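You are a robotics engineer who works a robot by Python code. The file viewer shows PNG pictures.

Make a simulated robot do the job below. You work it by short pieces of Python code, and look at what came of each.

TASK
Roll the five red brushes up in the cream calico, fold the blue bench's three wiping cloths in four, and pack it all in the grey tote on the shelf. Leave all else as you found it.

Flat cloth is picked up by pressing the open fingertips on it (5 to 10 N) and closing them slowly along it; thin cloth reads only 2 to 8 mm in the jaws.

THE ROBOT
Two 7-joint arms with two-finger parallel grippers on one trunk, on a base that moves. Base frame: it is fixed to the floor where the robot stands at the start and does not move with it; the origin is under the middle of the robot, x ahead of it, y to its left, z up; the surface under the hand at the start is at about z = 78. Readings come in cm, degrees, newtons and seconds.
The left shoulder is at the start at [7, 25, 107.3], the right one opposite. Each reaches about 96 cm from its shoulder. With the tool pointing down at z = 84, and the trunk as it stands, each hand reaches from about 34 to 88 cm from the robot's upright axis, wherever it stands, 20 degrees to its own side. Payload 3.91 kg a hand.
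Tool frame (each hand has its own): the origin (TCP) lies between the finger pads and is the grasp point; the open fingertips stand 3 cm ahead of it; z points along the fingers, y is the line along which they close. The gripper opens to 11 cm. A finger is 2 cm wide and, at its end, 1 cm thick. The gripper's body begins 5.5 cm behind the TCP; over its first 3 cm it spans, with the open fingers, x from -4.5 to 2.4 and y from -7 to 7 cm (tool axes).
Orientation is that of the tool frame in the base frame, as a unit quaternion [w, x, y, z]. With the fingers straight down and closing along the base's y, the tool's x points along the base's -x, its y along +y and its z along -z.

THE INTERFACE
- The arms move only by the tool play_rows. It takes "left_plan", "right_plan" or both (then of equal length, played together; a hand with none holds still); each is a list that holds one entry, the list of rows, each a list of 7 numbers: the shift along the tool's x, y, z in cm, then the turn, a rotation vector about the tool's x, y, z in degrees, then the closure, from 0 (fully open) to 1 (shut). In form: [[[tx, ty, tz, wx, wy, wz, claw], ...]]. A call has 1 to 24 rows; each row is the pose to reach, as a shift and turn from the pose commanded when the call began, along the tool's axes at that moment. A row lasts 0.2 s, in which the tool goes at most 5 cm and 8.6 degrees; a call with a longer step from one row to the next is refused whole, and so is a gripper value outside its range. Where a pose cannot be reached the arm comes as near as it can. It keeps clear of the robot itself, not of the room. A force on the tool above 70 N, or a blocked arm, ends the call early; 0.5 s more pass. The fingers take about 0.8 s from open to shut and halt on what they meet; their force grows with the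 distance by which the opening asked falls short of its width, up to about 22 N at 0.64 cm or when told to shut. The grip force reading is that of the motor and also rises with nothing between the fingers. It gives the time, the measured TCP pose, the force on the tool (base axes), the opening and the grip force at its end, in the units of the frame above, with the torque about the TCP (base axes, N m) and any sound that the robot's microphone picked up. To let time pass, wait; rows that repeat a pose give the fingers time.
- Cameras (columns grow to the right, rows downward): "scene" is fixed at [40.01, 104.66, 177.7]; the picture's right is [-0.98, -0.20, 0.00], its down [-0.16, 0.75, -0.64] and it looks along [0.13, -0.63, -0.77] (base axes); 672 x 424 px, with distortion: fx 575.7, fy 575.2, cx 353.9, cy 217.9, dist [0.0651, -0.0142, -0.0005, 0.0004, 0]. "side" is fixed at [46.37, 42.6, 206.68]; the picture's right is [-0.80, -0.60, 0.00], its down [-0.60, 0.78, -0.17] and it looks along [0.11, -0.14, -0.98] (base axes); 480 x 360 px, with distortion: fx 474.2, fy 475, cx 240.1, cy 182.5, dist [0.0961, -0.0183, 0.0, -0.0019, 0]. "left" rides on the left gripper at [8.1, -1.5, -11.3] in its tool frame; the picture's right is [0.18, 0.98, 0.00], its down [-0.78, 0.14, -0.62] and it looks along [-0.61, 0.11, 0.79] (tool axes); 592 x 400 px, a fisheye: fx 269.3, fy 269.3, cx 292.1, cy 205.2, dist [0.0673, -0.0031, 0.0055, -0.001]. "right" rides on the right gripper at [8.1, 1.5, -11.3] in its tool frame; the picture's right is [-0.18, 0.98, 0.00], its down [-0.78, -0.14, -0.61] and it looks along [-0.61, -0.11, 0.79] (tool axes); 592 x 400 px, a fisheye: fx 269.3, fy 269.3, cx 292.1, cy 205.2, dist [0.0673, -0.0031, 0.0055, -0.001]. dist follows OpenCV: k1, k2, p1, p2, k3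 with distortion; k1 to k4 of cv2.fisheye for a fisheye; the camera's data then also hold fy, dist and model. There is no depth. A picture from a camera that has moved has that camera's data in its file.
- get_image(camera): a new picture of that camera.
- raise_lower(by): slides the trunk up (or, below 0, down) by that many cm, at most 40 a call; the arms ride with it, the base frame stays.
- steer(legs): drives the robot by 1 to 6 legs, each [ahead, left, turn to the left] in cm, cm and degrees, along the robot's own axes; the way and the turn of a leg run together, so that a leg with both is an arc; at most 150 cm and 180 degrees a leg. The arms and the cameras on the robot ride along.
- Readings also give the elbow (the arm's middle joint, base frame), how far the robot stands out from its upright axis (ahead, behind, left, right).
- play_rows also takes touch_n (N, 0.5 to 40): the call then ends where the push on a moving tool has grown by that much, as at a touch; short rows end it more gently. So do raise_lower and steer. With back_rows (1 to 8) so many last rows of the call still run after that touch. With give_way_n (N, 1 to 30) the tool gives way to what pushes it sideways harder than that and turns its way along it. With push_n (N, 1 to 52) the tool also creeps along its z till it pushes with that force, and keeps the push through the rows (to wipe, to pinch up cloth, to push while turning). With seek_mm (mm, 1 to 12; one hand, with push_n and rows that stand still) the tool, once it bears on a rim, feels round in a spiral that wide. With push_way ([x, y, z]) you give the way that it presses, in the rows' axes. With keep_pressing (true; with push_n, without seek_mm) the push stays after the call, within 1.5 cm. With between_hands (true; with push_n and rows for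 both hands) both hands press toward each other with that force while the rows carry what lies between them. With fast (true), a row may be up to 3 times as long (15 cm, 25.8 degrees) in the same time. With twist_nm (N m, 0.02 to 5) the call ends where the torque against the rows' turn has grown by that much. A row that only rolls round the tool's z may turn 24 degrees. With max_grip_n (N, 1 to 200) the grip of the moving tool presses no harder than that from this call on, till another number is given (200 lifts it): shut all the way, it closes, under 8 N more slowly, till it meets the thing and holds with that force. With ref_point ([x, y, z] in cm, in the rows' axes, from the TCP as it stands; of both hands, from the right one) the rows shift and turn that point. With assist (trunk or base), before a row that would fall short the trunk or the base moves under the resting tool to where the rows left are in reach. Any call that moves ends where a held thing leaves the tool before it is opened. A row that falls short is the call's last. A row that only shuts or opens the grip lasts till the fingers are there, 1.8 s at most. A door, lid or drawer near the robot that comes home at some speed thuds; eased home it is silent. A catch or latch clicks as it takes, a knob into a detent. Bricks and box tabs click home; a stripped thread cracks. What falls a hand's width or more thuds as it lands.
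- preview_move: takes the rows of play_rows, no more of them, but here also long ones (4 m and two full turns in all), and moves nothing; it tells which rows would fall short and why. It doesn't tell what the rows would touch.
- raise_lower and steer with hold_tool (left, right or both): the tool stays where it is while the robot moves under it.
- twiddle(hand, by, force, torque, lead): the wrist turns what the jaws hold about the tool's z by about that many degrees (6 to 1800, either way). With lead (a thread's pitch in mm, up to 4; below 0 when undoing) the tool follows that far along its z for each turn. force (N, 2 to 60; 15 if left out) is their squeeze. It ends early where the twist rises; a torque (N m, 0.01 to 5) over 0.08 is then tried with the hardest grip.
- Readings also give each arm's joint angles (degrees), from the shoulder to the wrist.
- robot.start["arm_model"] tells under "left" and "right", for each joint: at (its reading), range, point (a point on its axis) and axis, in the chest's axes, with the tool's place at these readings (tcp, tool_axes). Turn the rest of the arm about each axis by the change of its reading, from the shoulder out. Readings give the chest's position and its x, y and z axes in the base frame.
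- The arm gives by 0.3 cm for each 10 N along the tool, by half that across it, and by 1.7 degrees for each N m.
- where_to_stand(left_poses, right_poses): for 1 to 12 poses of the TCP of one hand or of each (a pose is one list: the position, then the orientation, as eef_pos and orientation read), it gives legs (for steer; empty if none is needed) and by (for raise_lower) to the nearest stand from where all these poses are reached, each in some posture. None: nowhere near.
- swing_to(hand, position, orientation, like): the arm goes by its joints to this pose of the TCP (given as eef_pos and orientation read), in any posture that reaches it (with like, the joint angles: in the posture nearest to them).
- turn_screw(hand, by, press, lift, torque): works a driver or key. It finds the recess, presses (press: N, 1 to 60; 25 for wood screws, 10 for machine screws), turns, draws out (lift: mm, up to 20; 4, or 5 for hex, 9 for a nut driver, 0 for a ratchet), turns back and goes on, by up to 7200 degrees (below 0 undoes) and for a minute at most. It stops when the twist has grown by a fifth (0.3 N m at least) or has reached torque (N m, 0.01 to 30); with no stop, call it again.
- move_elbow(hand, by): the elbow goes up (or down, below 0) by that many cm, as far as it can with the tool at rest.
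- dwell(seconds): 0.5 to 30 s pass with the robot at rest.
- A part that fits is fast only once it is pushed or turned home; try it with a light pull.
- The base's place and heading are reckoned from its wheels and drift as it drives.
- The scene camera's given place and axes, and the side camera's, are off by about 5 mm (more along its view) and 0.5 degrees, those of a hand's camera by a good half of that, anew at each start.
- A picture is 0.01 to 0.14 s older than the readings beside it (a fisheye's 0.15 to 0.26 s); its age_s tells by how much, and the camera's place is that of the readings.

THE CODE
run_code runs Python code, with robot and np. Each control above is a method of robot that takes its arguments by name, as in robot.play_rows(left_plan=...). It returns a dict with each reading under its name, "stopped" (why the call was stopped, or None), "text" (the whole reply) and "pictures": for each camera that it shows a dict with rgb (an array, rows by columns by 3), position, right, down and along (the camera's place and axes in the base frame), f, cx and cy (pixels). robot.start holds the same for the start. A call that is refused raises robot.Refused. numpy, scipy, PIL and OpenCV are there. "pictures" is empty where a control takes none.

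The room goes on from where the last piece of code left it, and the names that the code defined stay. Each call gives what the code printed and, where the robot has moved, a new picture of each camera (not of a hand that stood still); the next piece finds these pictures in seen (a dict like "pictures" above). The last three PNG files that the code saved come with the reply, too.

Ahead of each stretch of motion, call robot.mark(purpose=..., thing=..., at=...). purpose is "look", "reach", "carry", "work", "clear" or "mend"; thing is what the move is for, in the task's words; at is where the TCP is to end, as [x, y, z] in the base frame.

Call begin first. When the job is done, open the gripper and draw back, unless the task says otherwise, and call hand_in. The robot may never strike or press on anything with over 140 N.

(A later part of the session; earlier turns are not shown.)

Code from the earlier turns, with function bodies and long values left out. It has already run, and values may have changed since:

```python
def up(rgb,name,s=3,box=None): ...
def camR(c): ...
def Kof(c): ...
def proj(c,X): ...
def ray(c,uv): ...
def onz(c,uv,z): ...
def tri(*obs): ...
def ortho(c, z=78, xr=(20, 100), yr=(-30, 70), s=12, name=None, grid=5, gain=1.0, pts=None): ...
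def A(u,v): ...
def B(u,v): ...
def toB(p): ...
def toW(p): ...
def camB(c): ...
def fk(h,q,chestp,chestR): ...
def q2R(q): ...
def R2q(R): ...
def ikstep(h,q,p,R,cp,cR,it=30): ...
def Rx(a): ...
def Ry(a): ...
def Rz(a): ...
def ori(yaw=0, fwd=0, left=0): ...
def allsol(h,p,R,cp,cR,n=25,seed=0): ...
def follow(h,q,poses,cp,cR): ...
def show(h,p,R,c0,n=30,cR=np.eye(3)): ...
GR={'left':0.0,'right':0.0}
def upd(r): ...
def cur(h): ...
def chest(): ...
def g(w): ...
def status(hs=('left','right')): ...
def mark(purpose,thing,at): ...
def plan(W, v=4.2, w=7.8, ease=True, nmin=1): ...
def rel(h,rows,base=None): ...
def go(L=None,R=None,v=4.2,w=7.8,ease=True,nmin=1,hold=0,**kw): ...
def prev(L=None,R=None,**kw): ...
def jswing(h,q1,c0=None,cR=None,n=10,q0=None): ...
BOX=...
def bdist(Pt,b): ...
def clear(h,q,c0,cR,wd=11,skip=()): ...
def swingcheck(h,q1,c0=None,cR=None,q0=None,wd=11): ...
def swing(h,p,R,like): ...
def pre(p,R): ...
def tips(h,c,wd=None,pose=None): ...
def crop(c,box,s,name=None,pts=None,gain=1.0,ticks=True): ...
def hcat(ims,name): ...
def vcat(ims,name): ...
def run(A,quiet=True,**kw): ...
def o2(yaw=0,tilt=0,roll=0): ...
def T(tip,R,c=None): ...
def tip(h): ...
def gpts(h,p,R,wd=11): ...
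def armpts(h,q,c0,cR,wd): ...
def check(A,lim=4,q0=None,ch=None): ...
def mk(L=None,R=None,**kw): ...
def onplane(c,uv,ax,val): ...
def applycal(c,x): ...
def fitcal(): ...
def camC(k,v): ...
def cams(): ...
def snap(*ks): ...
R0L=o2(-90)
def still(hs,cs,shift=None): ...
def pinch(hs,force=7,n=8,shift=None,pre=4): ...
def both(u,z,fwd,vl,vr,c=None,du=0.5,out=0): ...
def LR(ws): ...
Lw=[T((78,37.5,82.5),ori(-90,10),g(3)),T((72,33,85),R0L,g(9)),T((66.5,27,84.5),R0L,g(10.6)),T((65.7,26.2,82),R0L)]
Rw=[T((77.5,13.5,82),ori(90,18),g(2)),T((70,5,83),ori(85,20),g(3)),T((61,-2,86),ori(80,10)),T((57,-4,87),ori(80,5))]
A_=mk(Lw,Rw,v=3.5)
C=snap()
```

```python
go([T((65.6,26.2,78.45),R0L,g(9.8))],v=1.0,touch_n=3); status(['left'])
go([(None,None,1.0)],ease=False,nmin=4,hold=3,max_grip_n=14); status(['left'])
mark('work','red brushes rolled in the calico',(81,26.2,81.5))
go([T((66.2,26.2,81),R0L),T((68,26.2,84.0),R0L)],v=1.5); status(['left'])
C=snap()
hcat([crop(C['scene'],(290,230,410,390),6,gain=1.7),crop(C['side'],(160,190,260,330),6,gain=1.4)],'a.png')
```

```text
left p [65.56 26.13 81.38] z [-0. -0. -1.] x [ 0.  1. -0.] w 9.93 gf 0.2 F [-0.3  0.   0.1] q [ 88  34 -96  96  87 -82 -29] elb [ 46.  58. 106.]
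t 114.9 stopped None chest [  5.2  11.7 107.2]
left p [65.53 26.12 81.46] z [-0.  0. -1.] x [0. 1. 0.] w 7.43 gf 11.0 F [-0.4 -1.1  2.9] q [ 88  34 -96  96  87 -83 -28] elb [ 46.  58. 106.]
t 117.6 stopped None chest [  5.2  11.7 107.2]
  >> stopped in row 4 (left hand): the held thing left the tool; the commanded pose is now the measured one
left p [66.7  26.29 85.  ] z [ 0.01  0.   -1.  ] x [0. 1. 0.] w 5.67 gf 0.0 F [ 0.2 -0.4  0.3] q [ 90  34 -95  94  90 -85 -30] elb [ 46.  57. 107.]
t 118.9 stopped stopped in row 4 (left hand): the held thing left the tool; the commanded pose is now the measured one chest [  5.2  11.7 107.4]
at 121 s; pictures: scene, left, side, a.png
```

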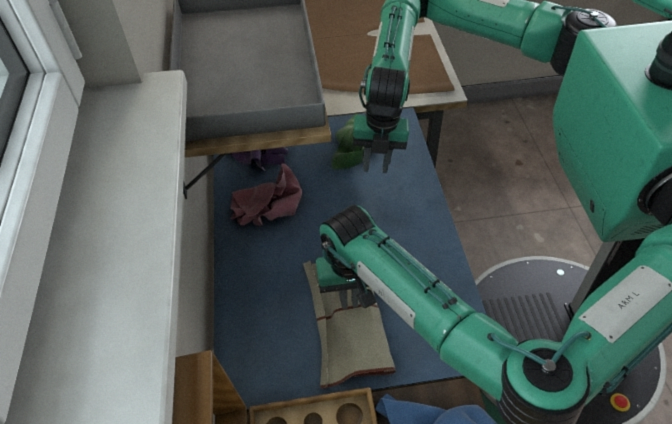

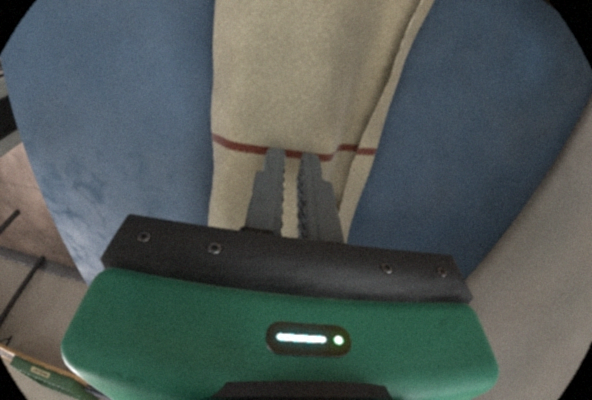

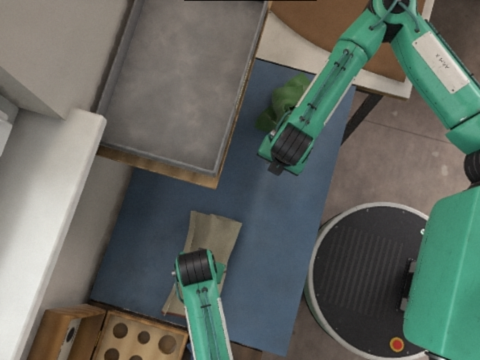

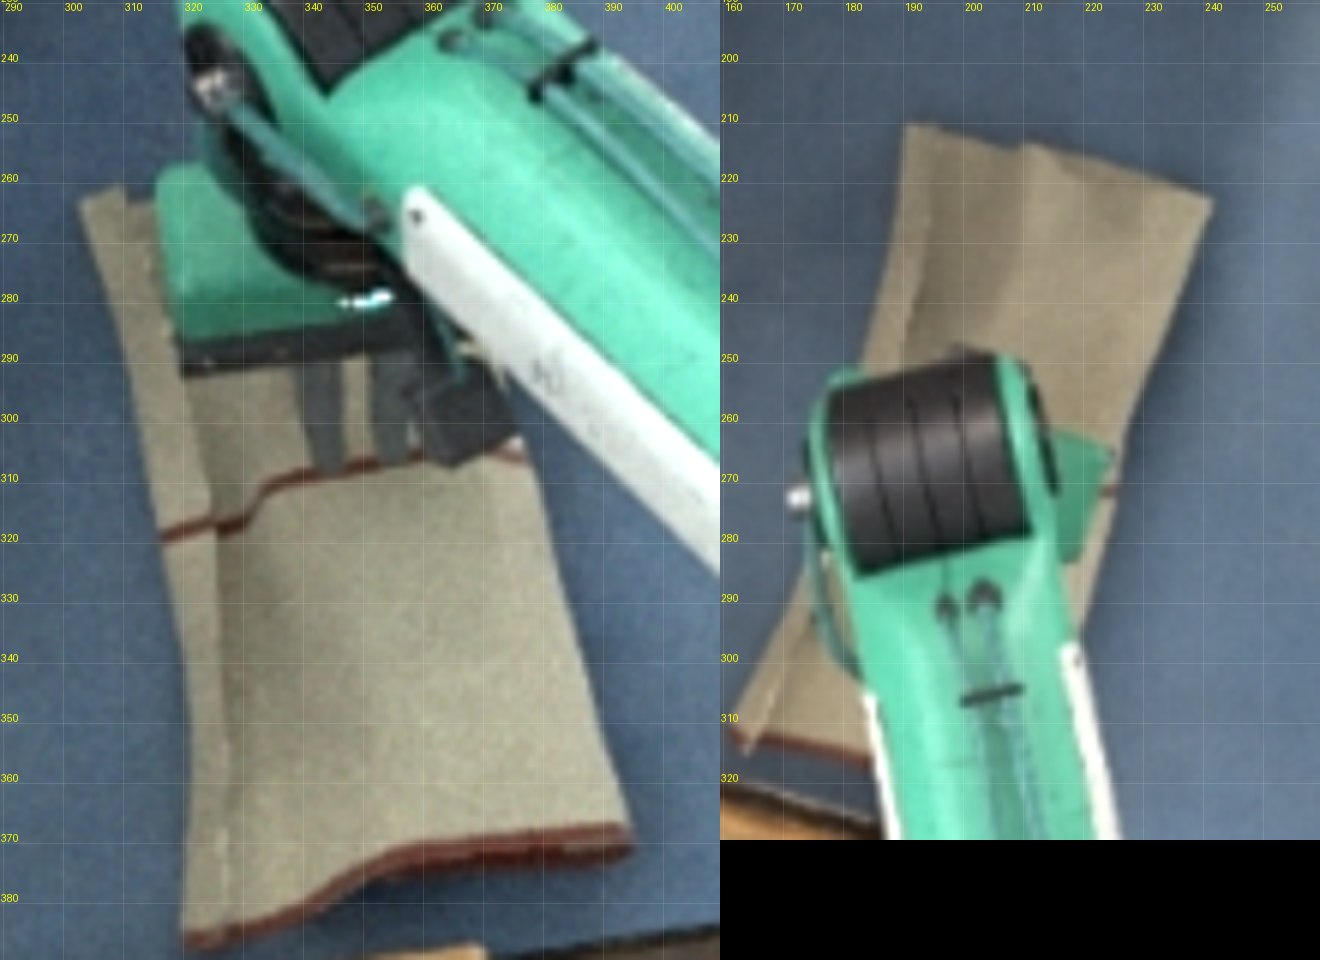

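```python
C=snap()
hcat([ortho(C['left'],z=79.5,xr=(54,82),yr=(16,44),s=24,gain=1.6,grid=2),ortho(C['side'],z=79.5,xr=(54,82),yr=(8,44),s=24,gain=1.4,grid=2)],'a.png')
up(np.clip(C['left']['rgb']*1.6,0,255),'b.png',4,(170,0,460,260))
```

```text
at 121 s; pictures: a.png, b.png
```

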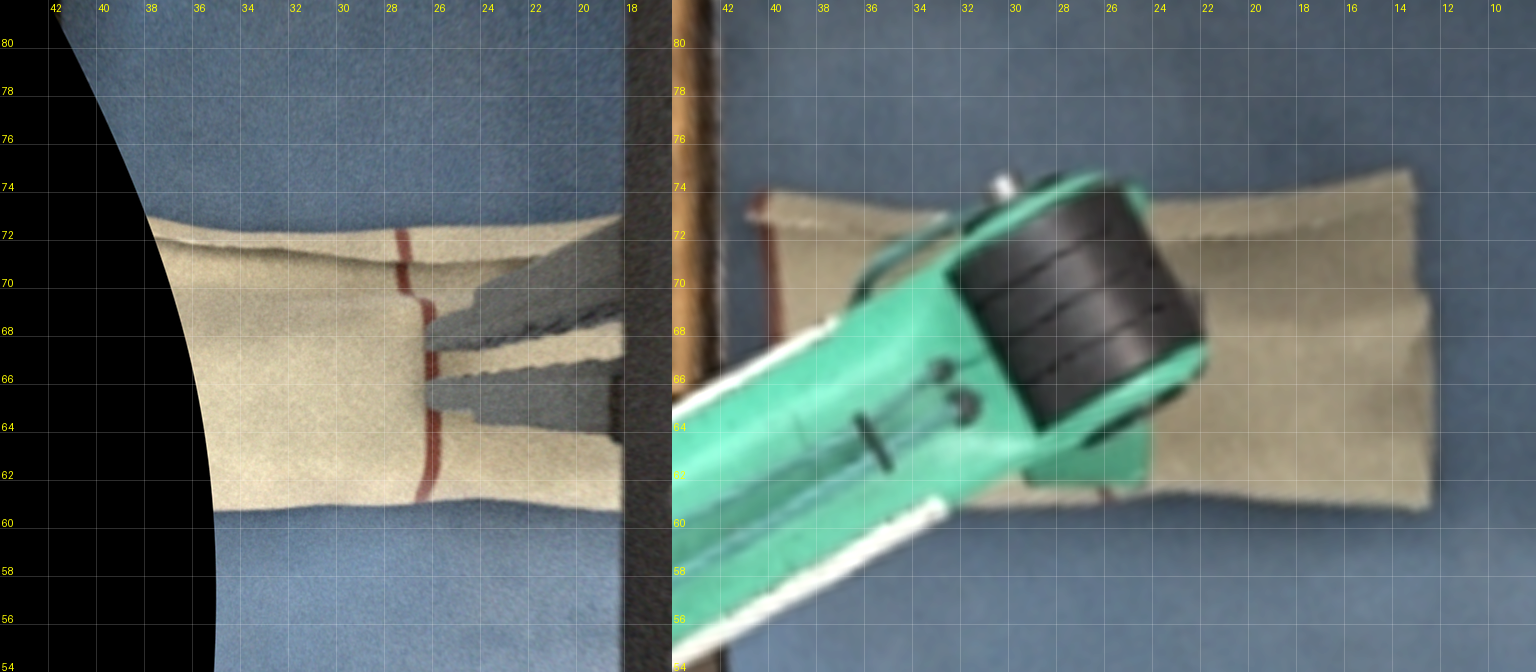

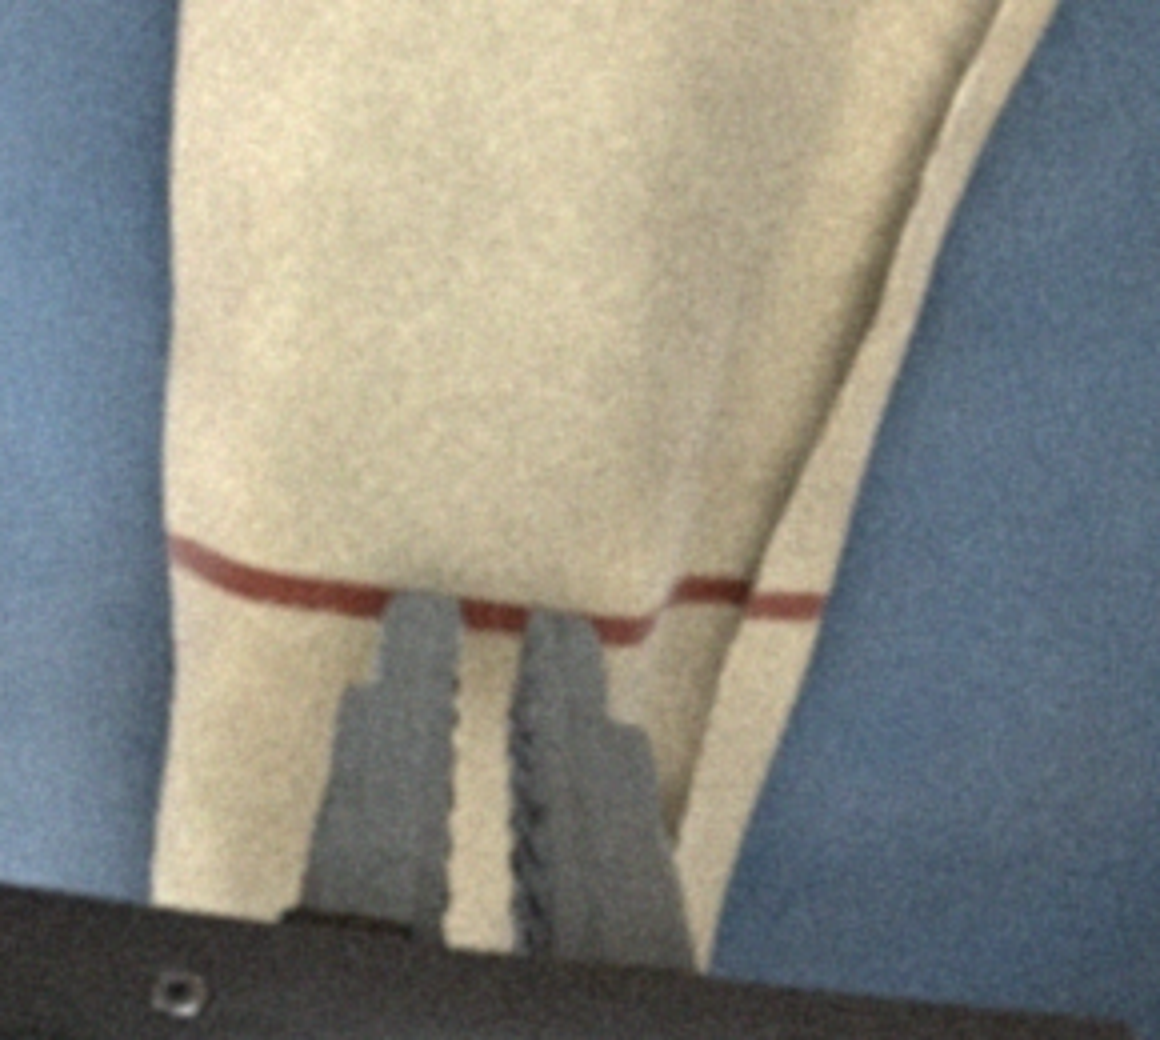

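```python
mark('mend','red brushes rolled in the calico',(65.2,26.2,81.0))
go([T((66,26.2,82.2),R0L,g(10.6)),T((65.1,26.2,81.5),R0L,g(10.6))],ease=False,nmin=4,hold=1,max_grip_n=200)
go([T((65.1,26.2,78.2),R0L)],v=1.0,touch_n=3); status(['left'])
cs={'left':[(GR['left'],0)]*3+[(g(w),0) for w in(9.6,8.6,7.8,7.0,6.0,5)]+[(1.0,0)]*2}
run(still(['left'],cs),push_n=4); status(['left'])
C=snap()
hcat([crop(C['scene'],(290,230,410,390),5,gain=1.7),crop(C['left'],(170,0,440,260),3,gain=1.6)],'a.png')
```

```text
left p [65.15 26.19 81.22] z [ 0.  0. -1.] x [0. 1. 0.] w 10.56 gf 0.0 F [ 0.3 -0.2  0.3] q [ 87  35 -96  96  86 -82 -28] elb [ 46.  58. 105.]
t 123.8 stopped None chest [  5.2  11.7 107.3]
left p [65.12 25.93 81.02] z [-0.   -0.01 -1.  ] x [-0.    1.   -0.01] w 5.04 gf 20.1 F [ 0.6 -5.9  4. ] q [ 87  34 -96  96  86 -82 -28] elb [ 46.  58. 105.]
t 127.8 stopped None chest [  5.2  11.7 107.4]
at 130 s; pictures: scene, left, side, a.png
```

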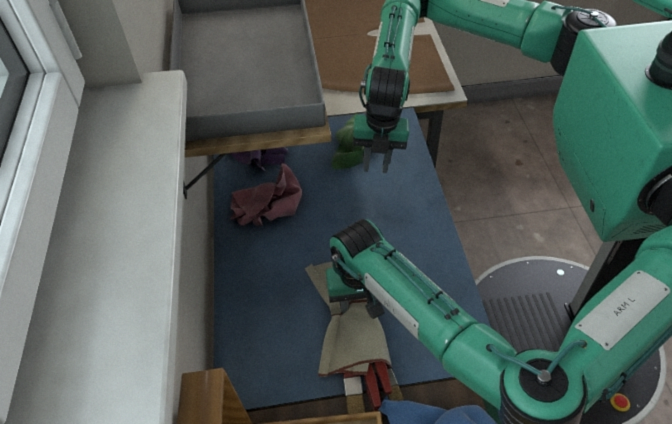

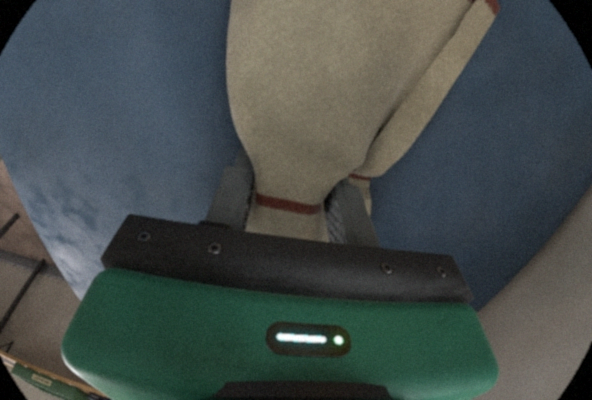

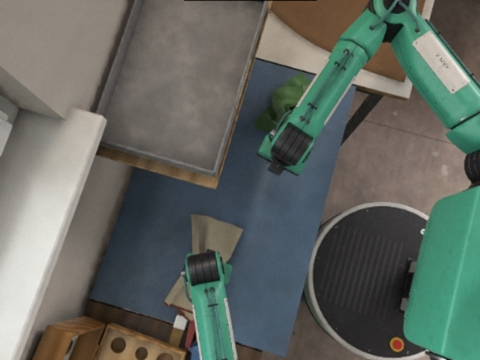

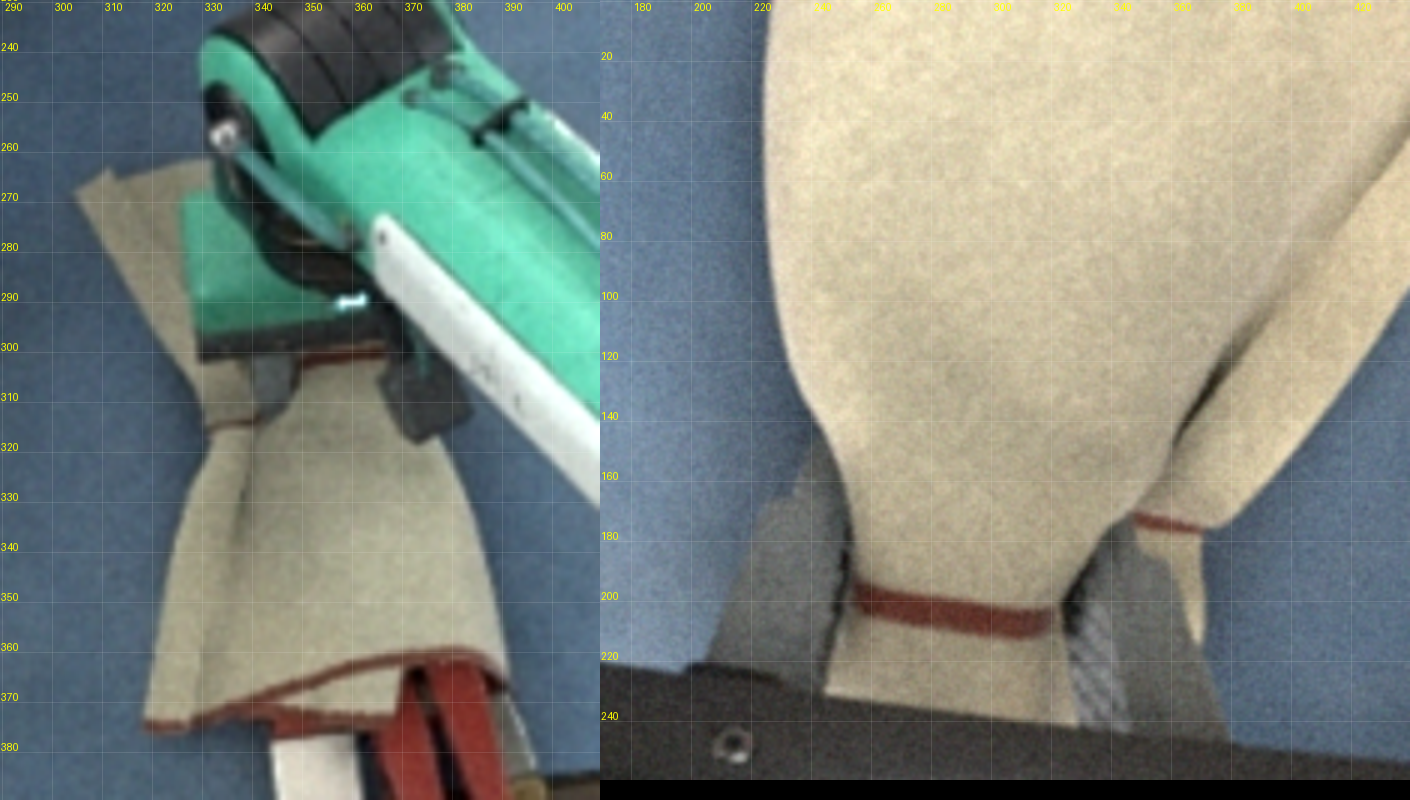

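```python
mark('mend','red brushes rolled in the calico',(65.1,24,88))
go([T((65.1,26.0,78.5),R0L,g(9.5))],ease=False,nmin=1,hold=1)
go([T((65.1,26,83),R0L),T((64,24,87),R0L)],v=3); status()
C=snap(); C10=C
hcat([ortho(C['left'],z=79.2,xr=(52,84),yr=(10,56),s=17,gain=1.6,grid=2),ortho(C['side'],z=79.2,xr=(52,96),yr=(8,56),s=17,gain=1.4,grid=2)],'a.png')
hcat([crop(C['scene'],(160,250,500,424),3,gain=1.7)],'b.png')
```

```text
left p [64.07 24.17 90.06] z [ 0.    0.01 -1.  ] x [-0.    1.    0.01] w 9.53 gf 0.1 F [ 0.3 -0.1 -0.2] q [ 94  33 -92  99  93 -90 -24] elb [ 46.  57. 109.]
right p [56.77 -4.08 90.13] z [ 0.08 -0.   -1.  ] x [-0.17 -0.98 -0.01] w 3.0 gf 0.0 F [0.3 0.2 0. ] q [ 92  43 -89 116  88 -90  -6] elb [ 42. -39. 108.]
t 132.7 stopped None chest [  5.2  11.7 107. ]
at 133 s; pictures: scene, left, side, a.png, b.png
```

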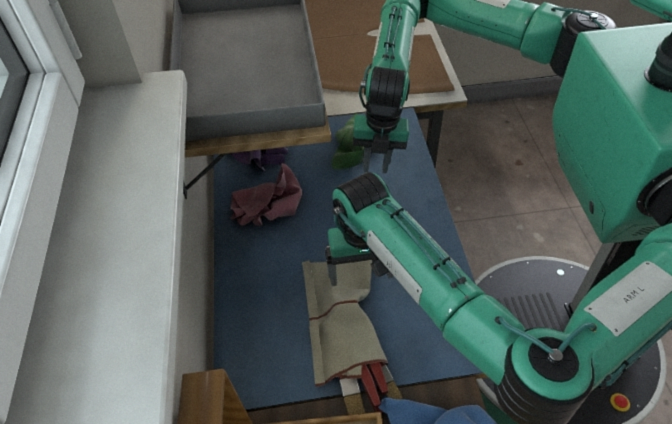

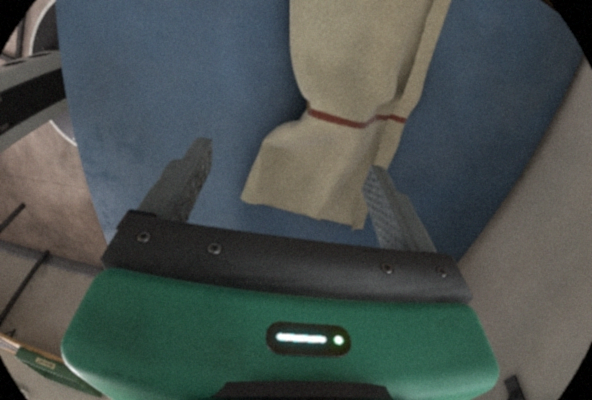

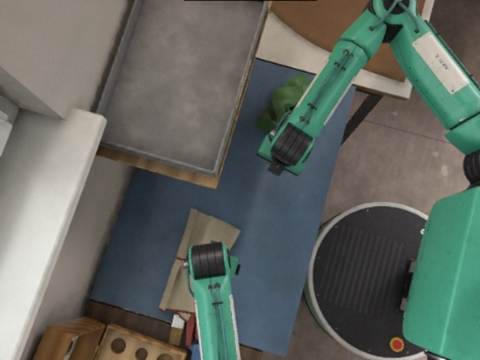

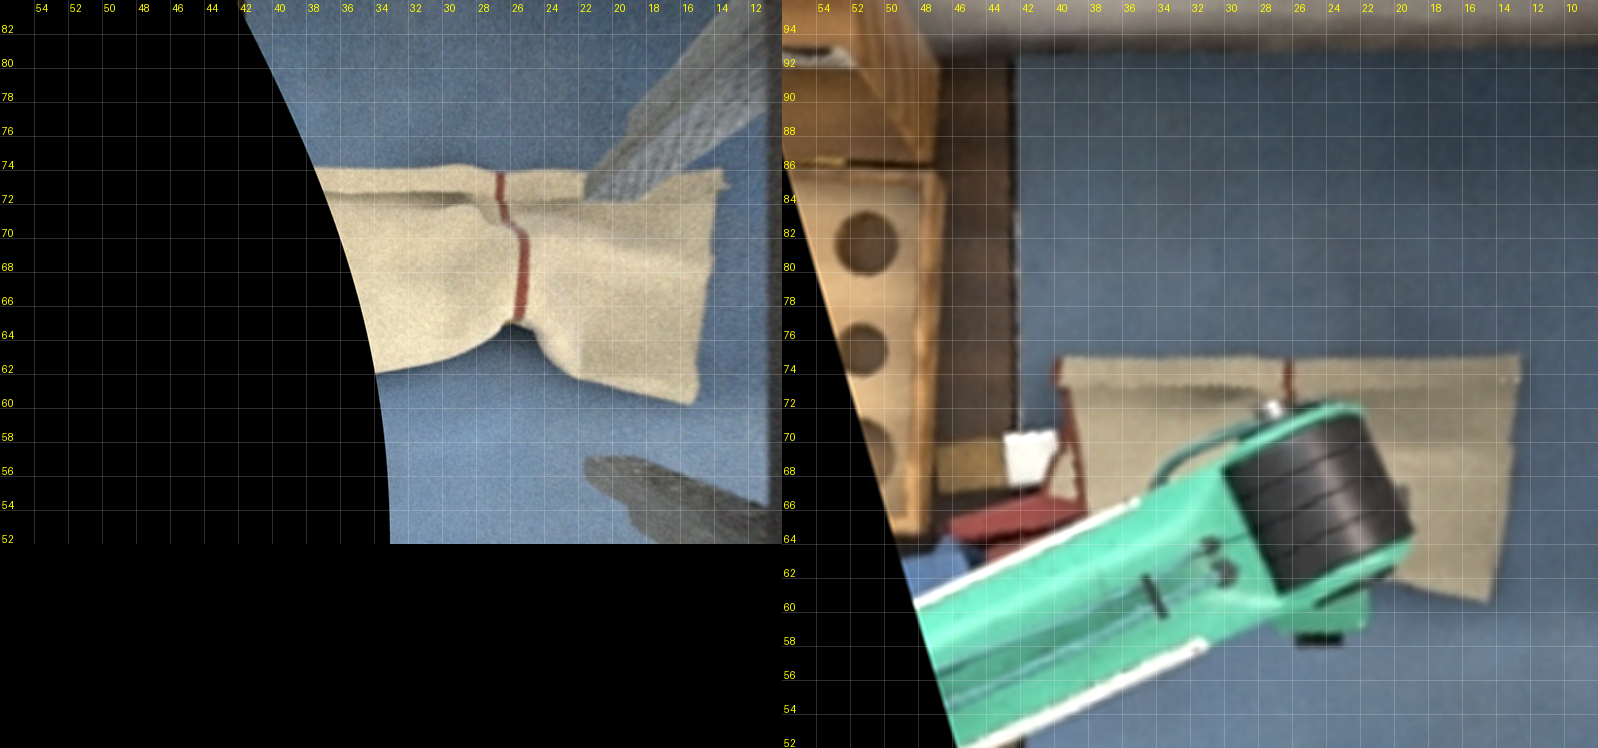

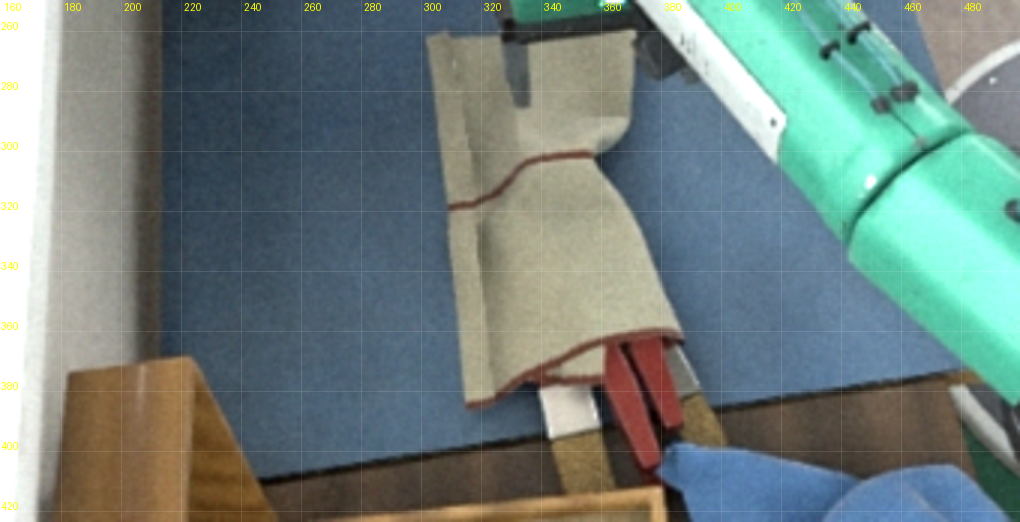

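```python
BOX['lid']=((85,46.5,78),(95,84,106)); BOX['brown']=((46,46.5,70),(95,110,82.5))
D0=o2(0,0)
Lw=[T((67,31,87),o2(-50,0),g(5)),T((73,37,84),o2(0,0),g(3.0)),T((74.2,37.4,81.5),D0)]
Rw=[T((62,5,84),o2(45,10),g(3)),T((71,13,81.8),o2(0,12),g(3.0)),T((74.2,15.0,80.3),D0)]
A_=mk(Lw,Rw,v=3.5); check(A_)
```

```text
rows 15 ikerr {'left': 0.0, 'right': 0.0} arm-arm (11.2, 14) {('left', 'bench'): (3.5, 14, 20), ('right', 'bench'): (2.3, 14, 24), ('right', 'shelf'): (0.5, 11, 30), ('right', 'tote'): (3.2, 10, 30), ('right', 'brL2'): (2.4, 14, 30)} {'left': [90, 38, -95, 78, 91, -85, 40], 'right': [85, 4, -88, 60, 84, -89, 56]}
at 133 s; pictures: none, as the robot has not moved
```

```python
Rw=[T((60,5,82.5),o2(45,15),g(3)),T((70,13,81.0),o2(0,18),g(3.0)),T((74.2,15.0,80.0),o2(0,6))]
Lw=[T((67,31,87),o2(-50,0),g(5)),T((73,37,84),o2(0,4),g(3.0)),T((74.2,37.4,81.5),o2(0,6))]
A_=mk(Lw,Rw,v=3.5); check(A_)
mark('mend','cream calico',(74,37.4,81.1))
run(A_); status()
C=snap(); C11=C
hcat([ortho(C['left'],z=78.2,xr=(56,84),yr=(26,56),s=24,gain=1.6,grid=2),ortho(C['right'],z=78.3,xr=(56,84),yr=(4,30),s=24,gain=1.5,grid=2)],'a.png')
up(np.clip(C['left']['rgb']*1.5,0,255),'b.png',2.5)
```

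```text
rows 15 ikerr {'left': 0.0, 'right': 0.0} arm-arm (11.2, 14) {('left', 'bench'): (3.4, 14, 20), ('right', 'bench'): (1.9, 14, 24), ('right', 'shelf'): (2.6, 14, 33), ('right', 'brL2'): (3.9, 14, 30)} {'left': [90, 41, -95, 84, 86, -80, 44], 'right': [83, 6, -86, 66, 77, -87, 60]}
left p [73.85 37.38 84.34] z [ 0.1  0.  -1. ] x [-1.   -0.01 -0.1 ] w 2.94 gf 0.0 F [-0.4  0.1  0.2] q [ 90  41 -95  84  86 -80  45] elb [ 43.  61. 107.]
right p [73.88 15.1  82.97] z [ 0.11 -0.   -0.99] x [-0.99  0.   -0.11] w 3.0 gf 0.1 F [-0.1 -0.2  0.2] q [ 82   7 -85  68  76 -88  61] elb [ 51. -16. 102.]
t 136.8 stopped None chest [  5.3  11.8 107.2]
at 137 s; pictures: scene, right, left, side, a.png, b.png
```

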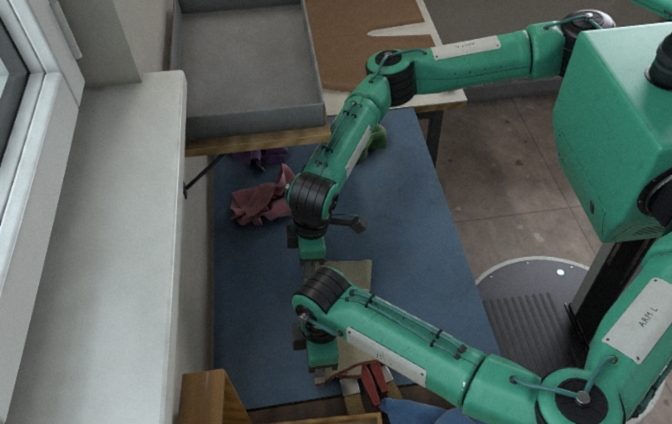

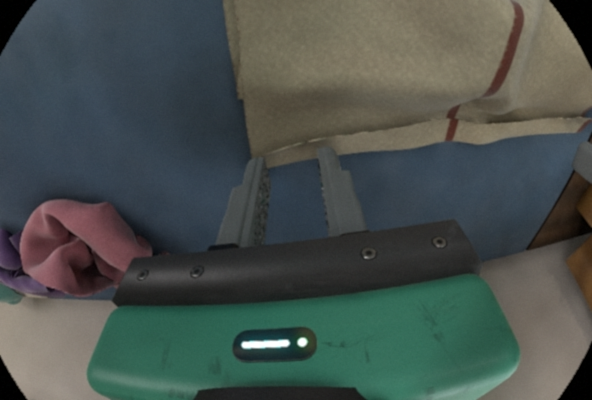

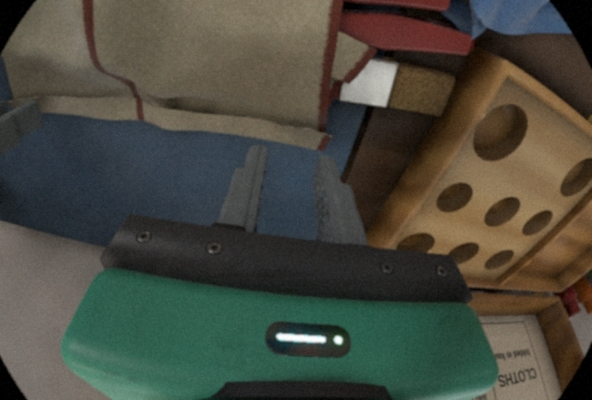

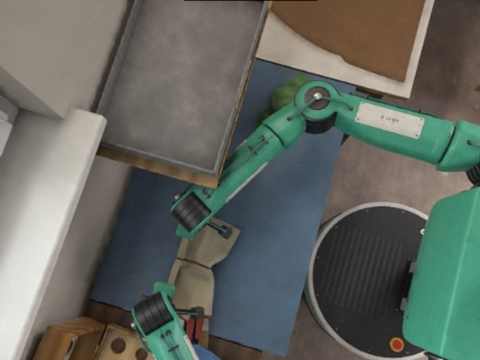

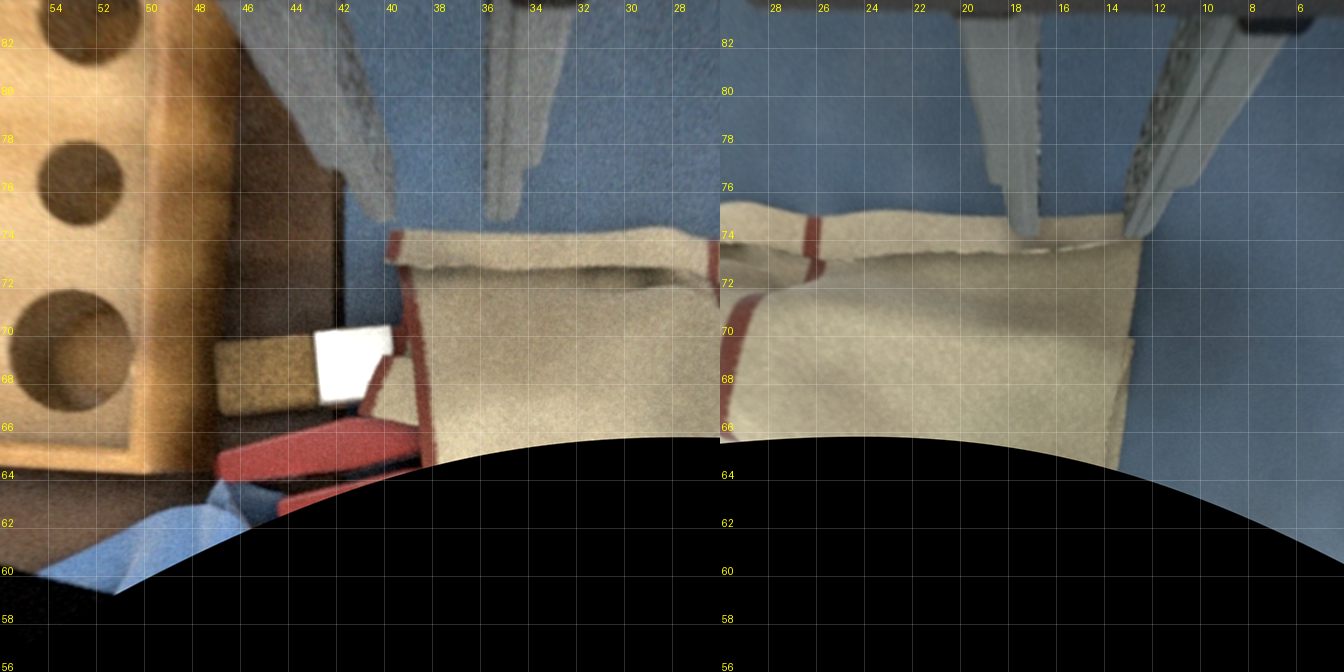

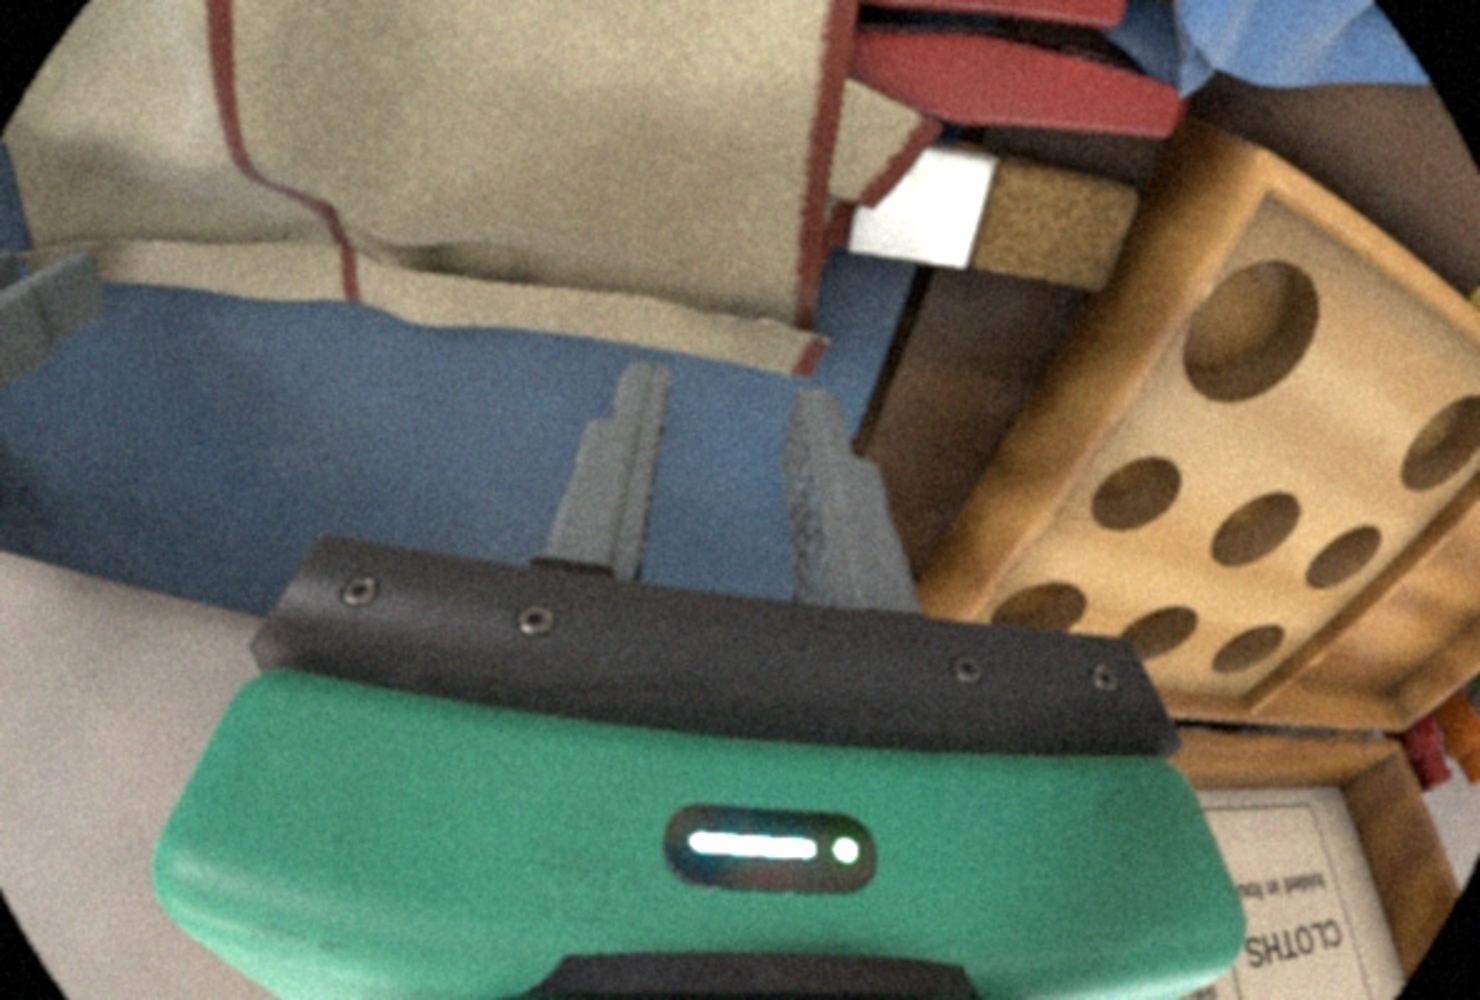

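```python
R6=o2(0,4)
go([T((73.7,37.2,78.45),R6)],[T((74.3,15.2,78.7),R6)],v=0.9,touch_n=3)
pinch(['left','right'],n=4,pre=3,shift={'left':(0,-1.2,0),'right':(0,1.2,0)}); status()
C=snap('left','right')
hcat([crop(C['left'],(200,60,380,250),4,gain=1.7),crop(C['right'],(200,60,380,250),4,gain=1.7)],'a.png')
```

```text
left p [73.6  36.03 80.92] z [ 0.08 -0.   -1.  ] x [-1.    0.   -0.08] w 0.27 gf 22.3 F [0.1 1.1 6.9] q [ 87  39 -95  83  85 -79  45] elb [ 44.  60. 105.]
right p [74.08 16.33 81.34] z [ 0.07  0.   -1.  ] x [-1.   -0.   -0.07] w 0.25 gf 20.3 F [-0.2 -1.6  6.6] q [ 81   4 -85  63  76 -87  58] elb [ 51. -14. 101.]
t 140.5 stopped None chest [  5.2  11.8 107.2]
at 141 s; pictures: scene, right, left, side, a.png
```

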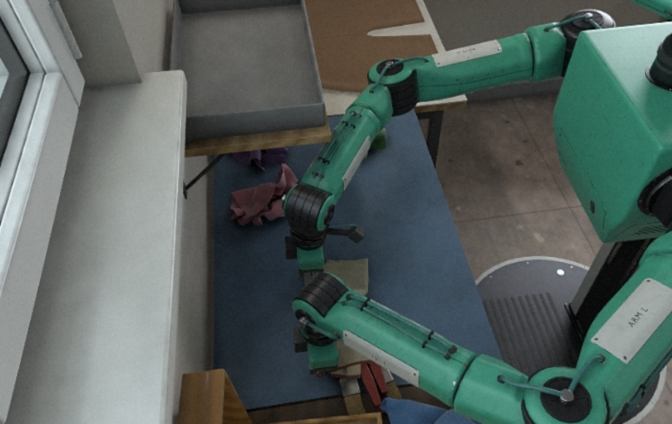

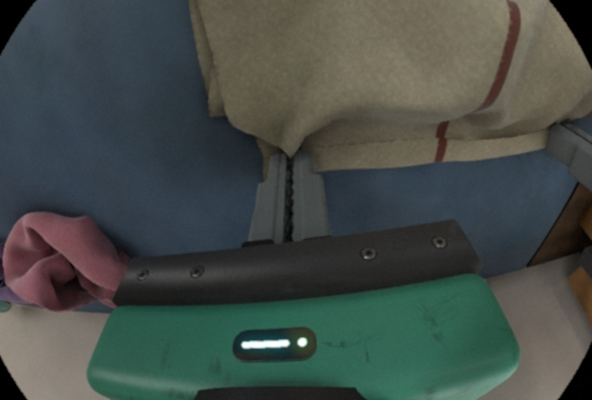

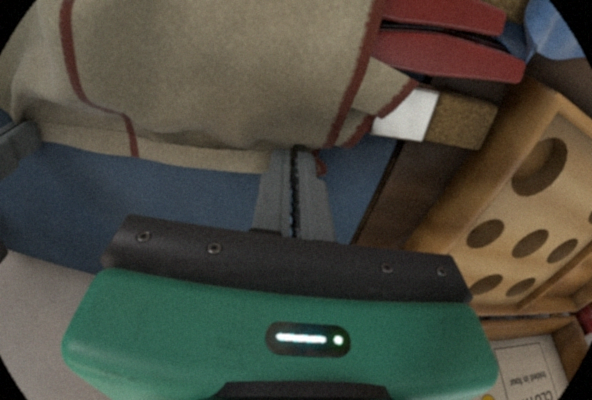

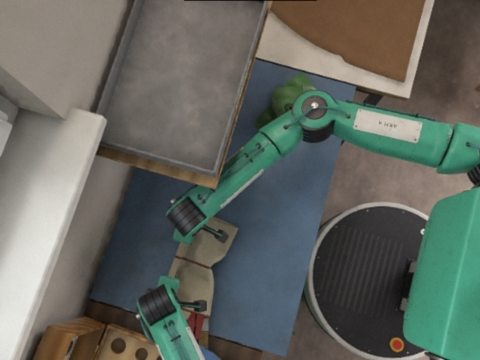

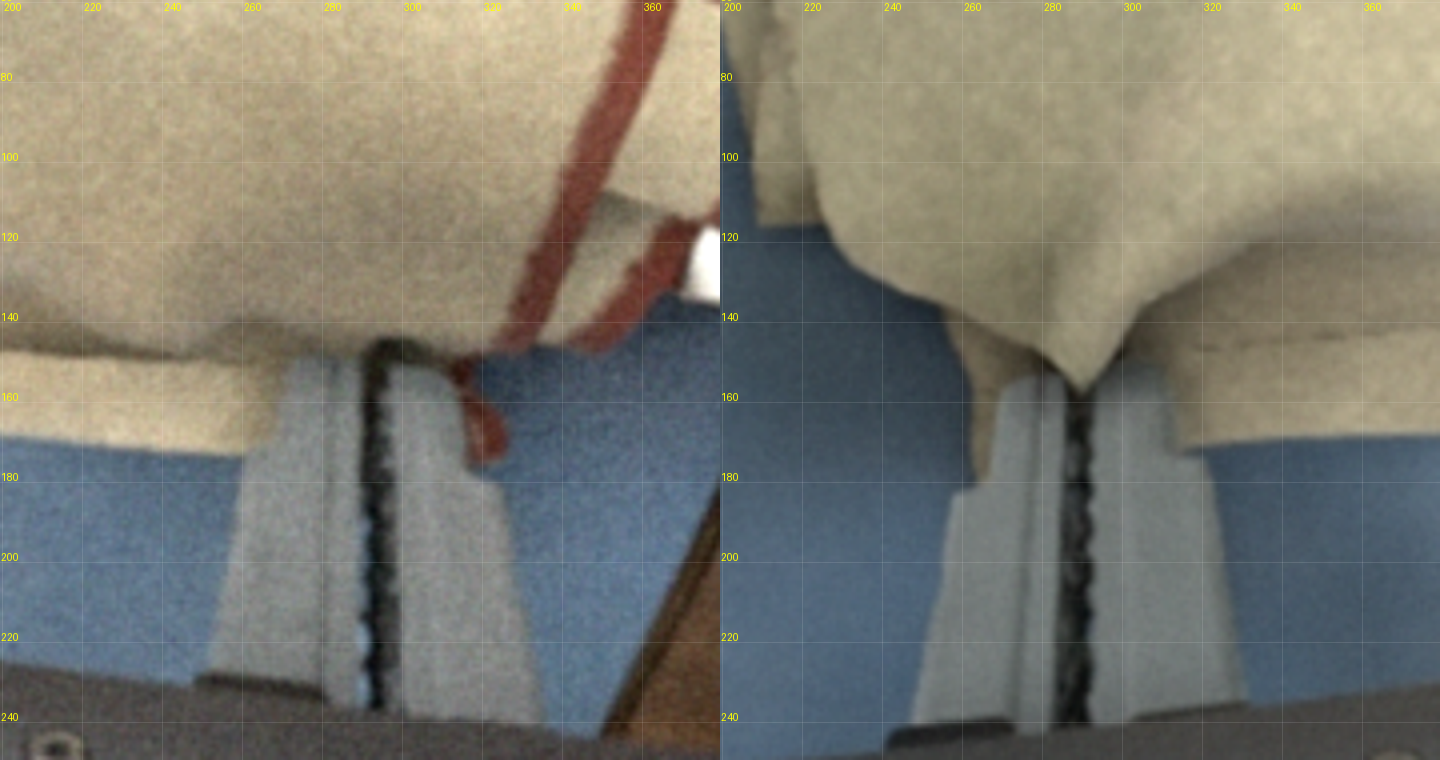

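```python
def b0(u,z,tilt,vl,vr,c=None,du=0.4): return T((u-du/2,vl,z),o2(0,tilt),c),T((u+du/2,vr,z),o2(0,tilt),c)
Lw,Rw=LR([b0(73,81,18,36.1,16.3),b0(69,86,30,36.2,16.3),b0(62,89,35,36.3,16.4),b0(54,87.5,35,36.4,16.5),b0(48.5,83,35,36.5,16.6),b0(45.8,79.6,35,36.5,16.6)])
A_=mk(Lw,Rw,v=2.3,w=6); check(A_)
mark('mend','cream calico',(44,36.5,82))
run(A_); status()
C=snap()
ortho(C['side'],z=79,xr=(40,80),yr=(6,52),s=22,gain=1.4,grid=2,name='b.png')
crop(C['scene'],(290,220,490,424),5.5,gain=1.7,name='c.png')
```

```text
rows 19 ikerr {'left': 5.5, 'right': 0.0} arm-arm (8.5, 0) {('left', 'bench'): (-0.6, 18, 20), ('right', 'bench'): (0.7, 0, 20), ('right', 'shelf'): (3.3, 2, 32)} {'left': [76, 68, -100, 144, 33, -81, 89], 'right': [81, 6, -101, 127, 46, -104, 119]}
  >> left hand out of reach, approached as far as the arm can: row 15 (row 15: joint 4 at its end (1 is at the shoulder); short by 2.0 cm and 0.0 degrees)
left p [50.51 36.48 88.8 ] z [ 0.57 -0.01 -0.82] x [-0.82  0.   -0.57] w 0.17 gf 22.0 F [ 0.1 -0.1  0.1] q [ 90  66 -96 144  50 -80  83] elb [ 30.  72. 107.]
right p [49.39 16.7  87.6 ] z [ 0.57  0.   -0.82] x [-0.82 -0.   -0.57] w 0.27 gf 13.8 F [0.5 0.6 0.8] q [  88    9  -96  123   53 -100  112] elb [ 51. -18. 106.]
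t 144.0 stopped None chest [  5.2  11.9 107.6]
at 144 s; pictures: scene, right, left, side, b.png, c.png
```

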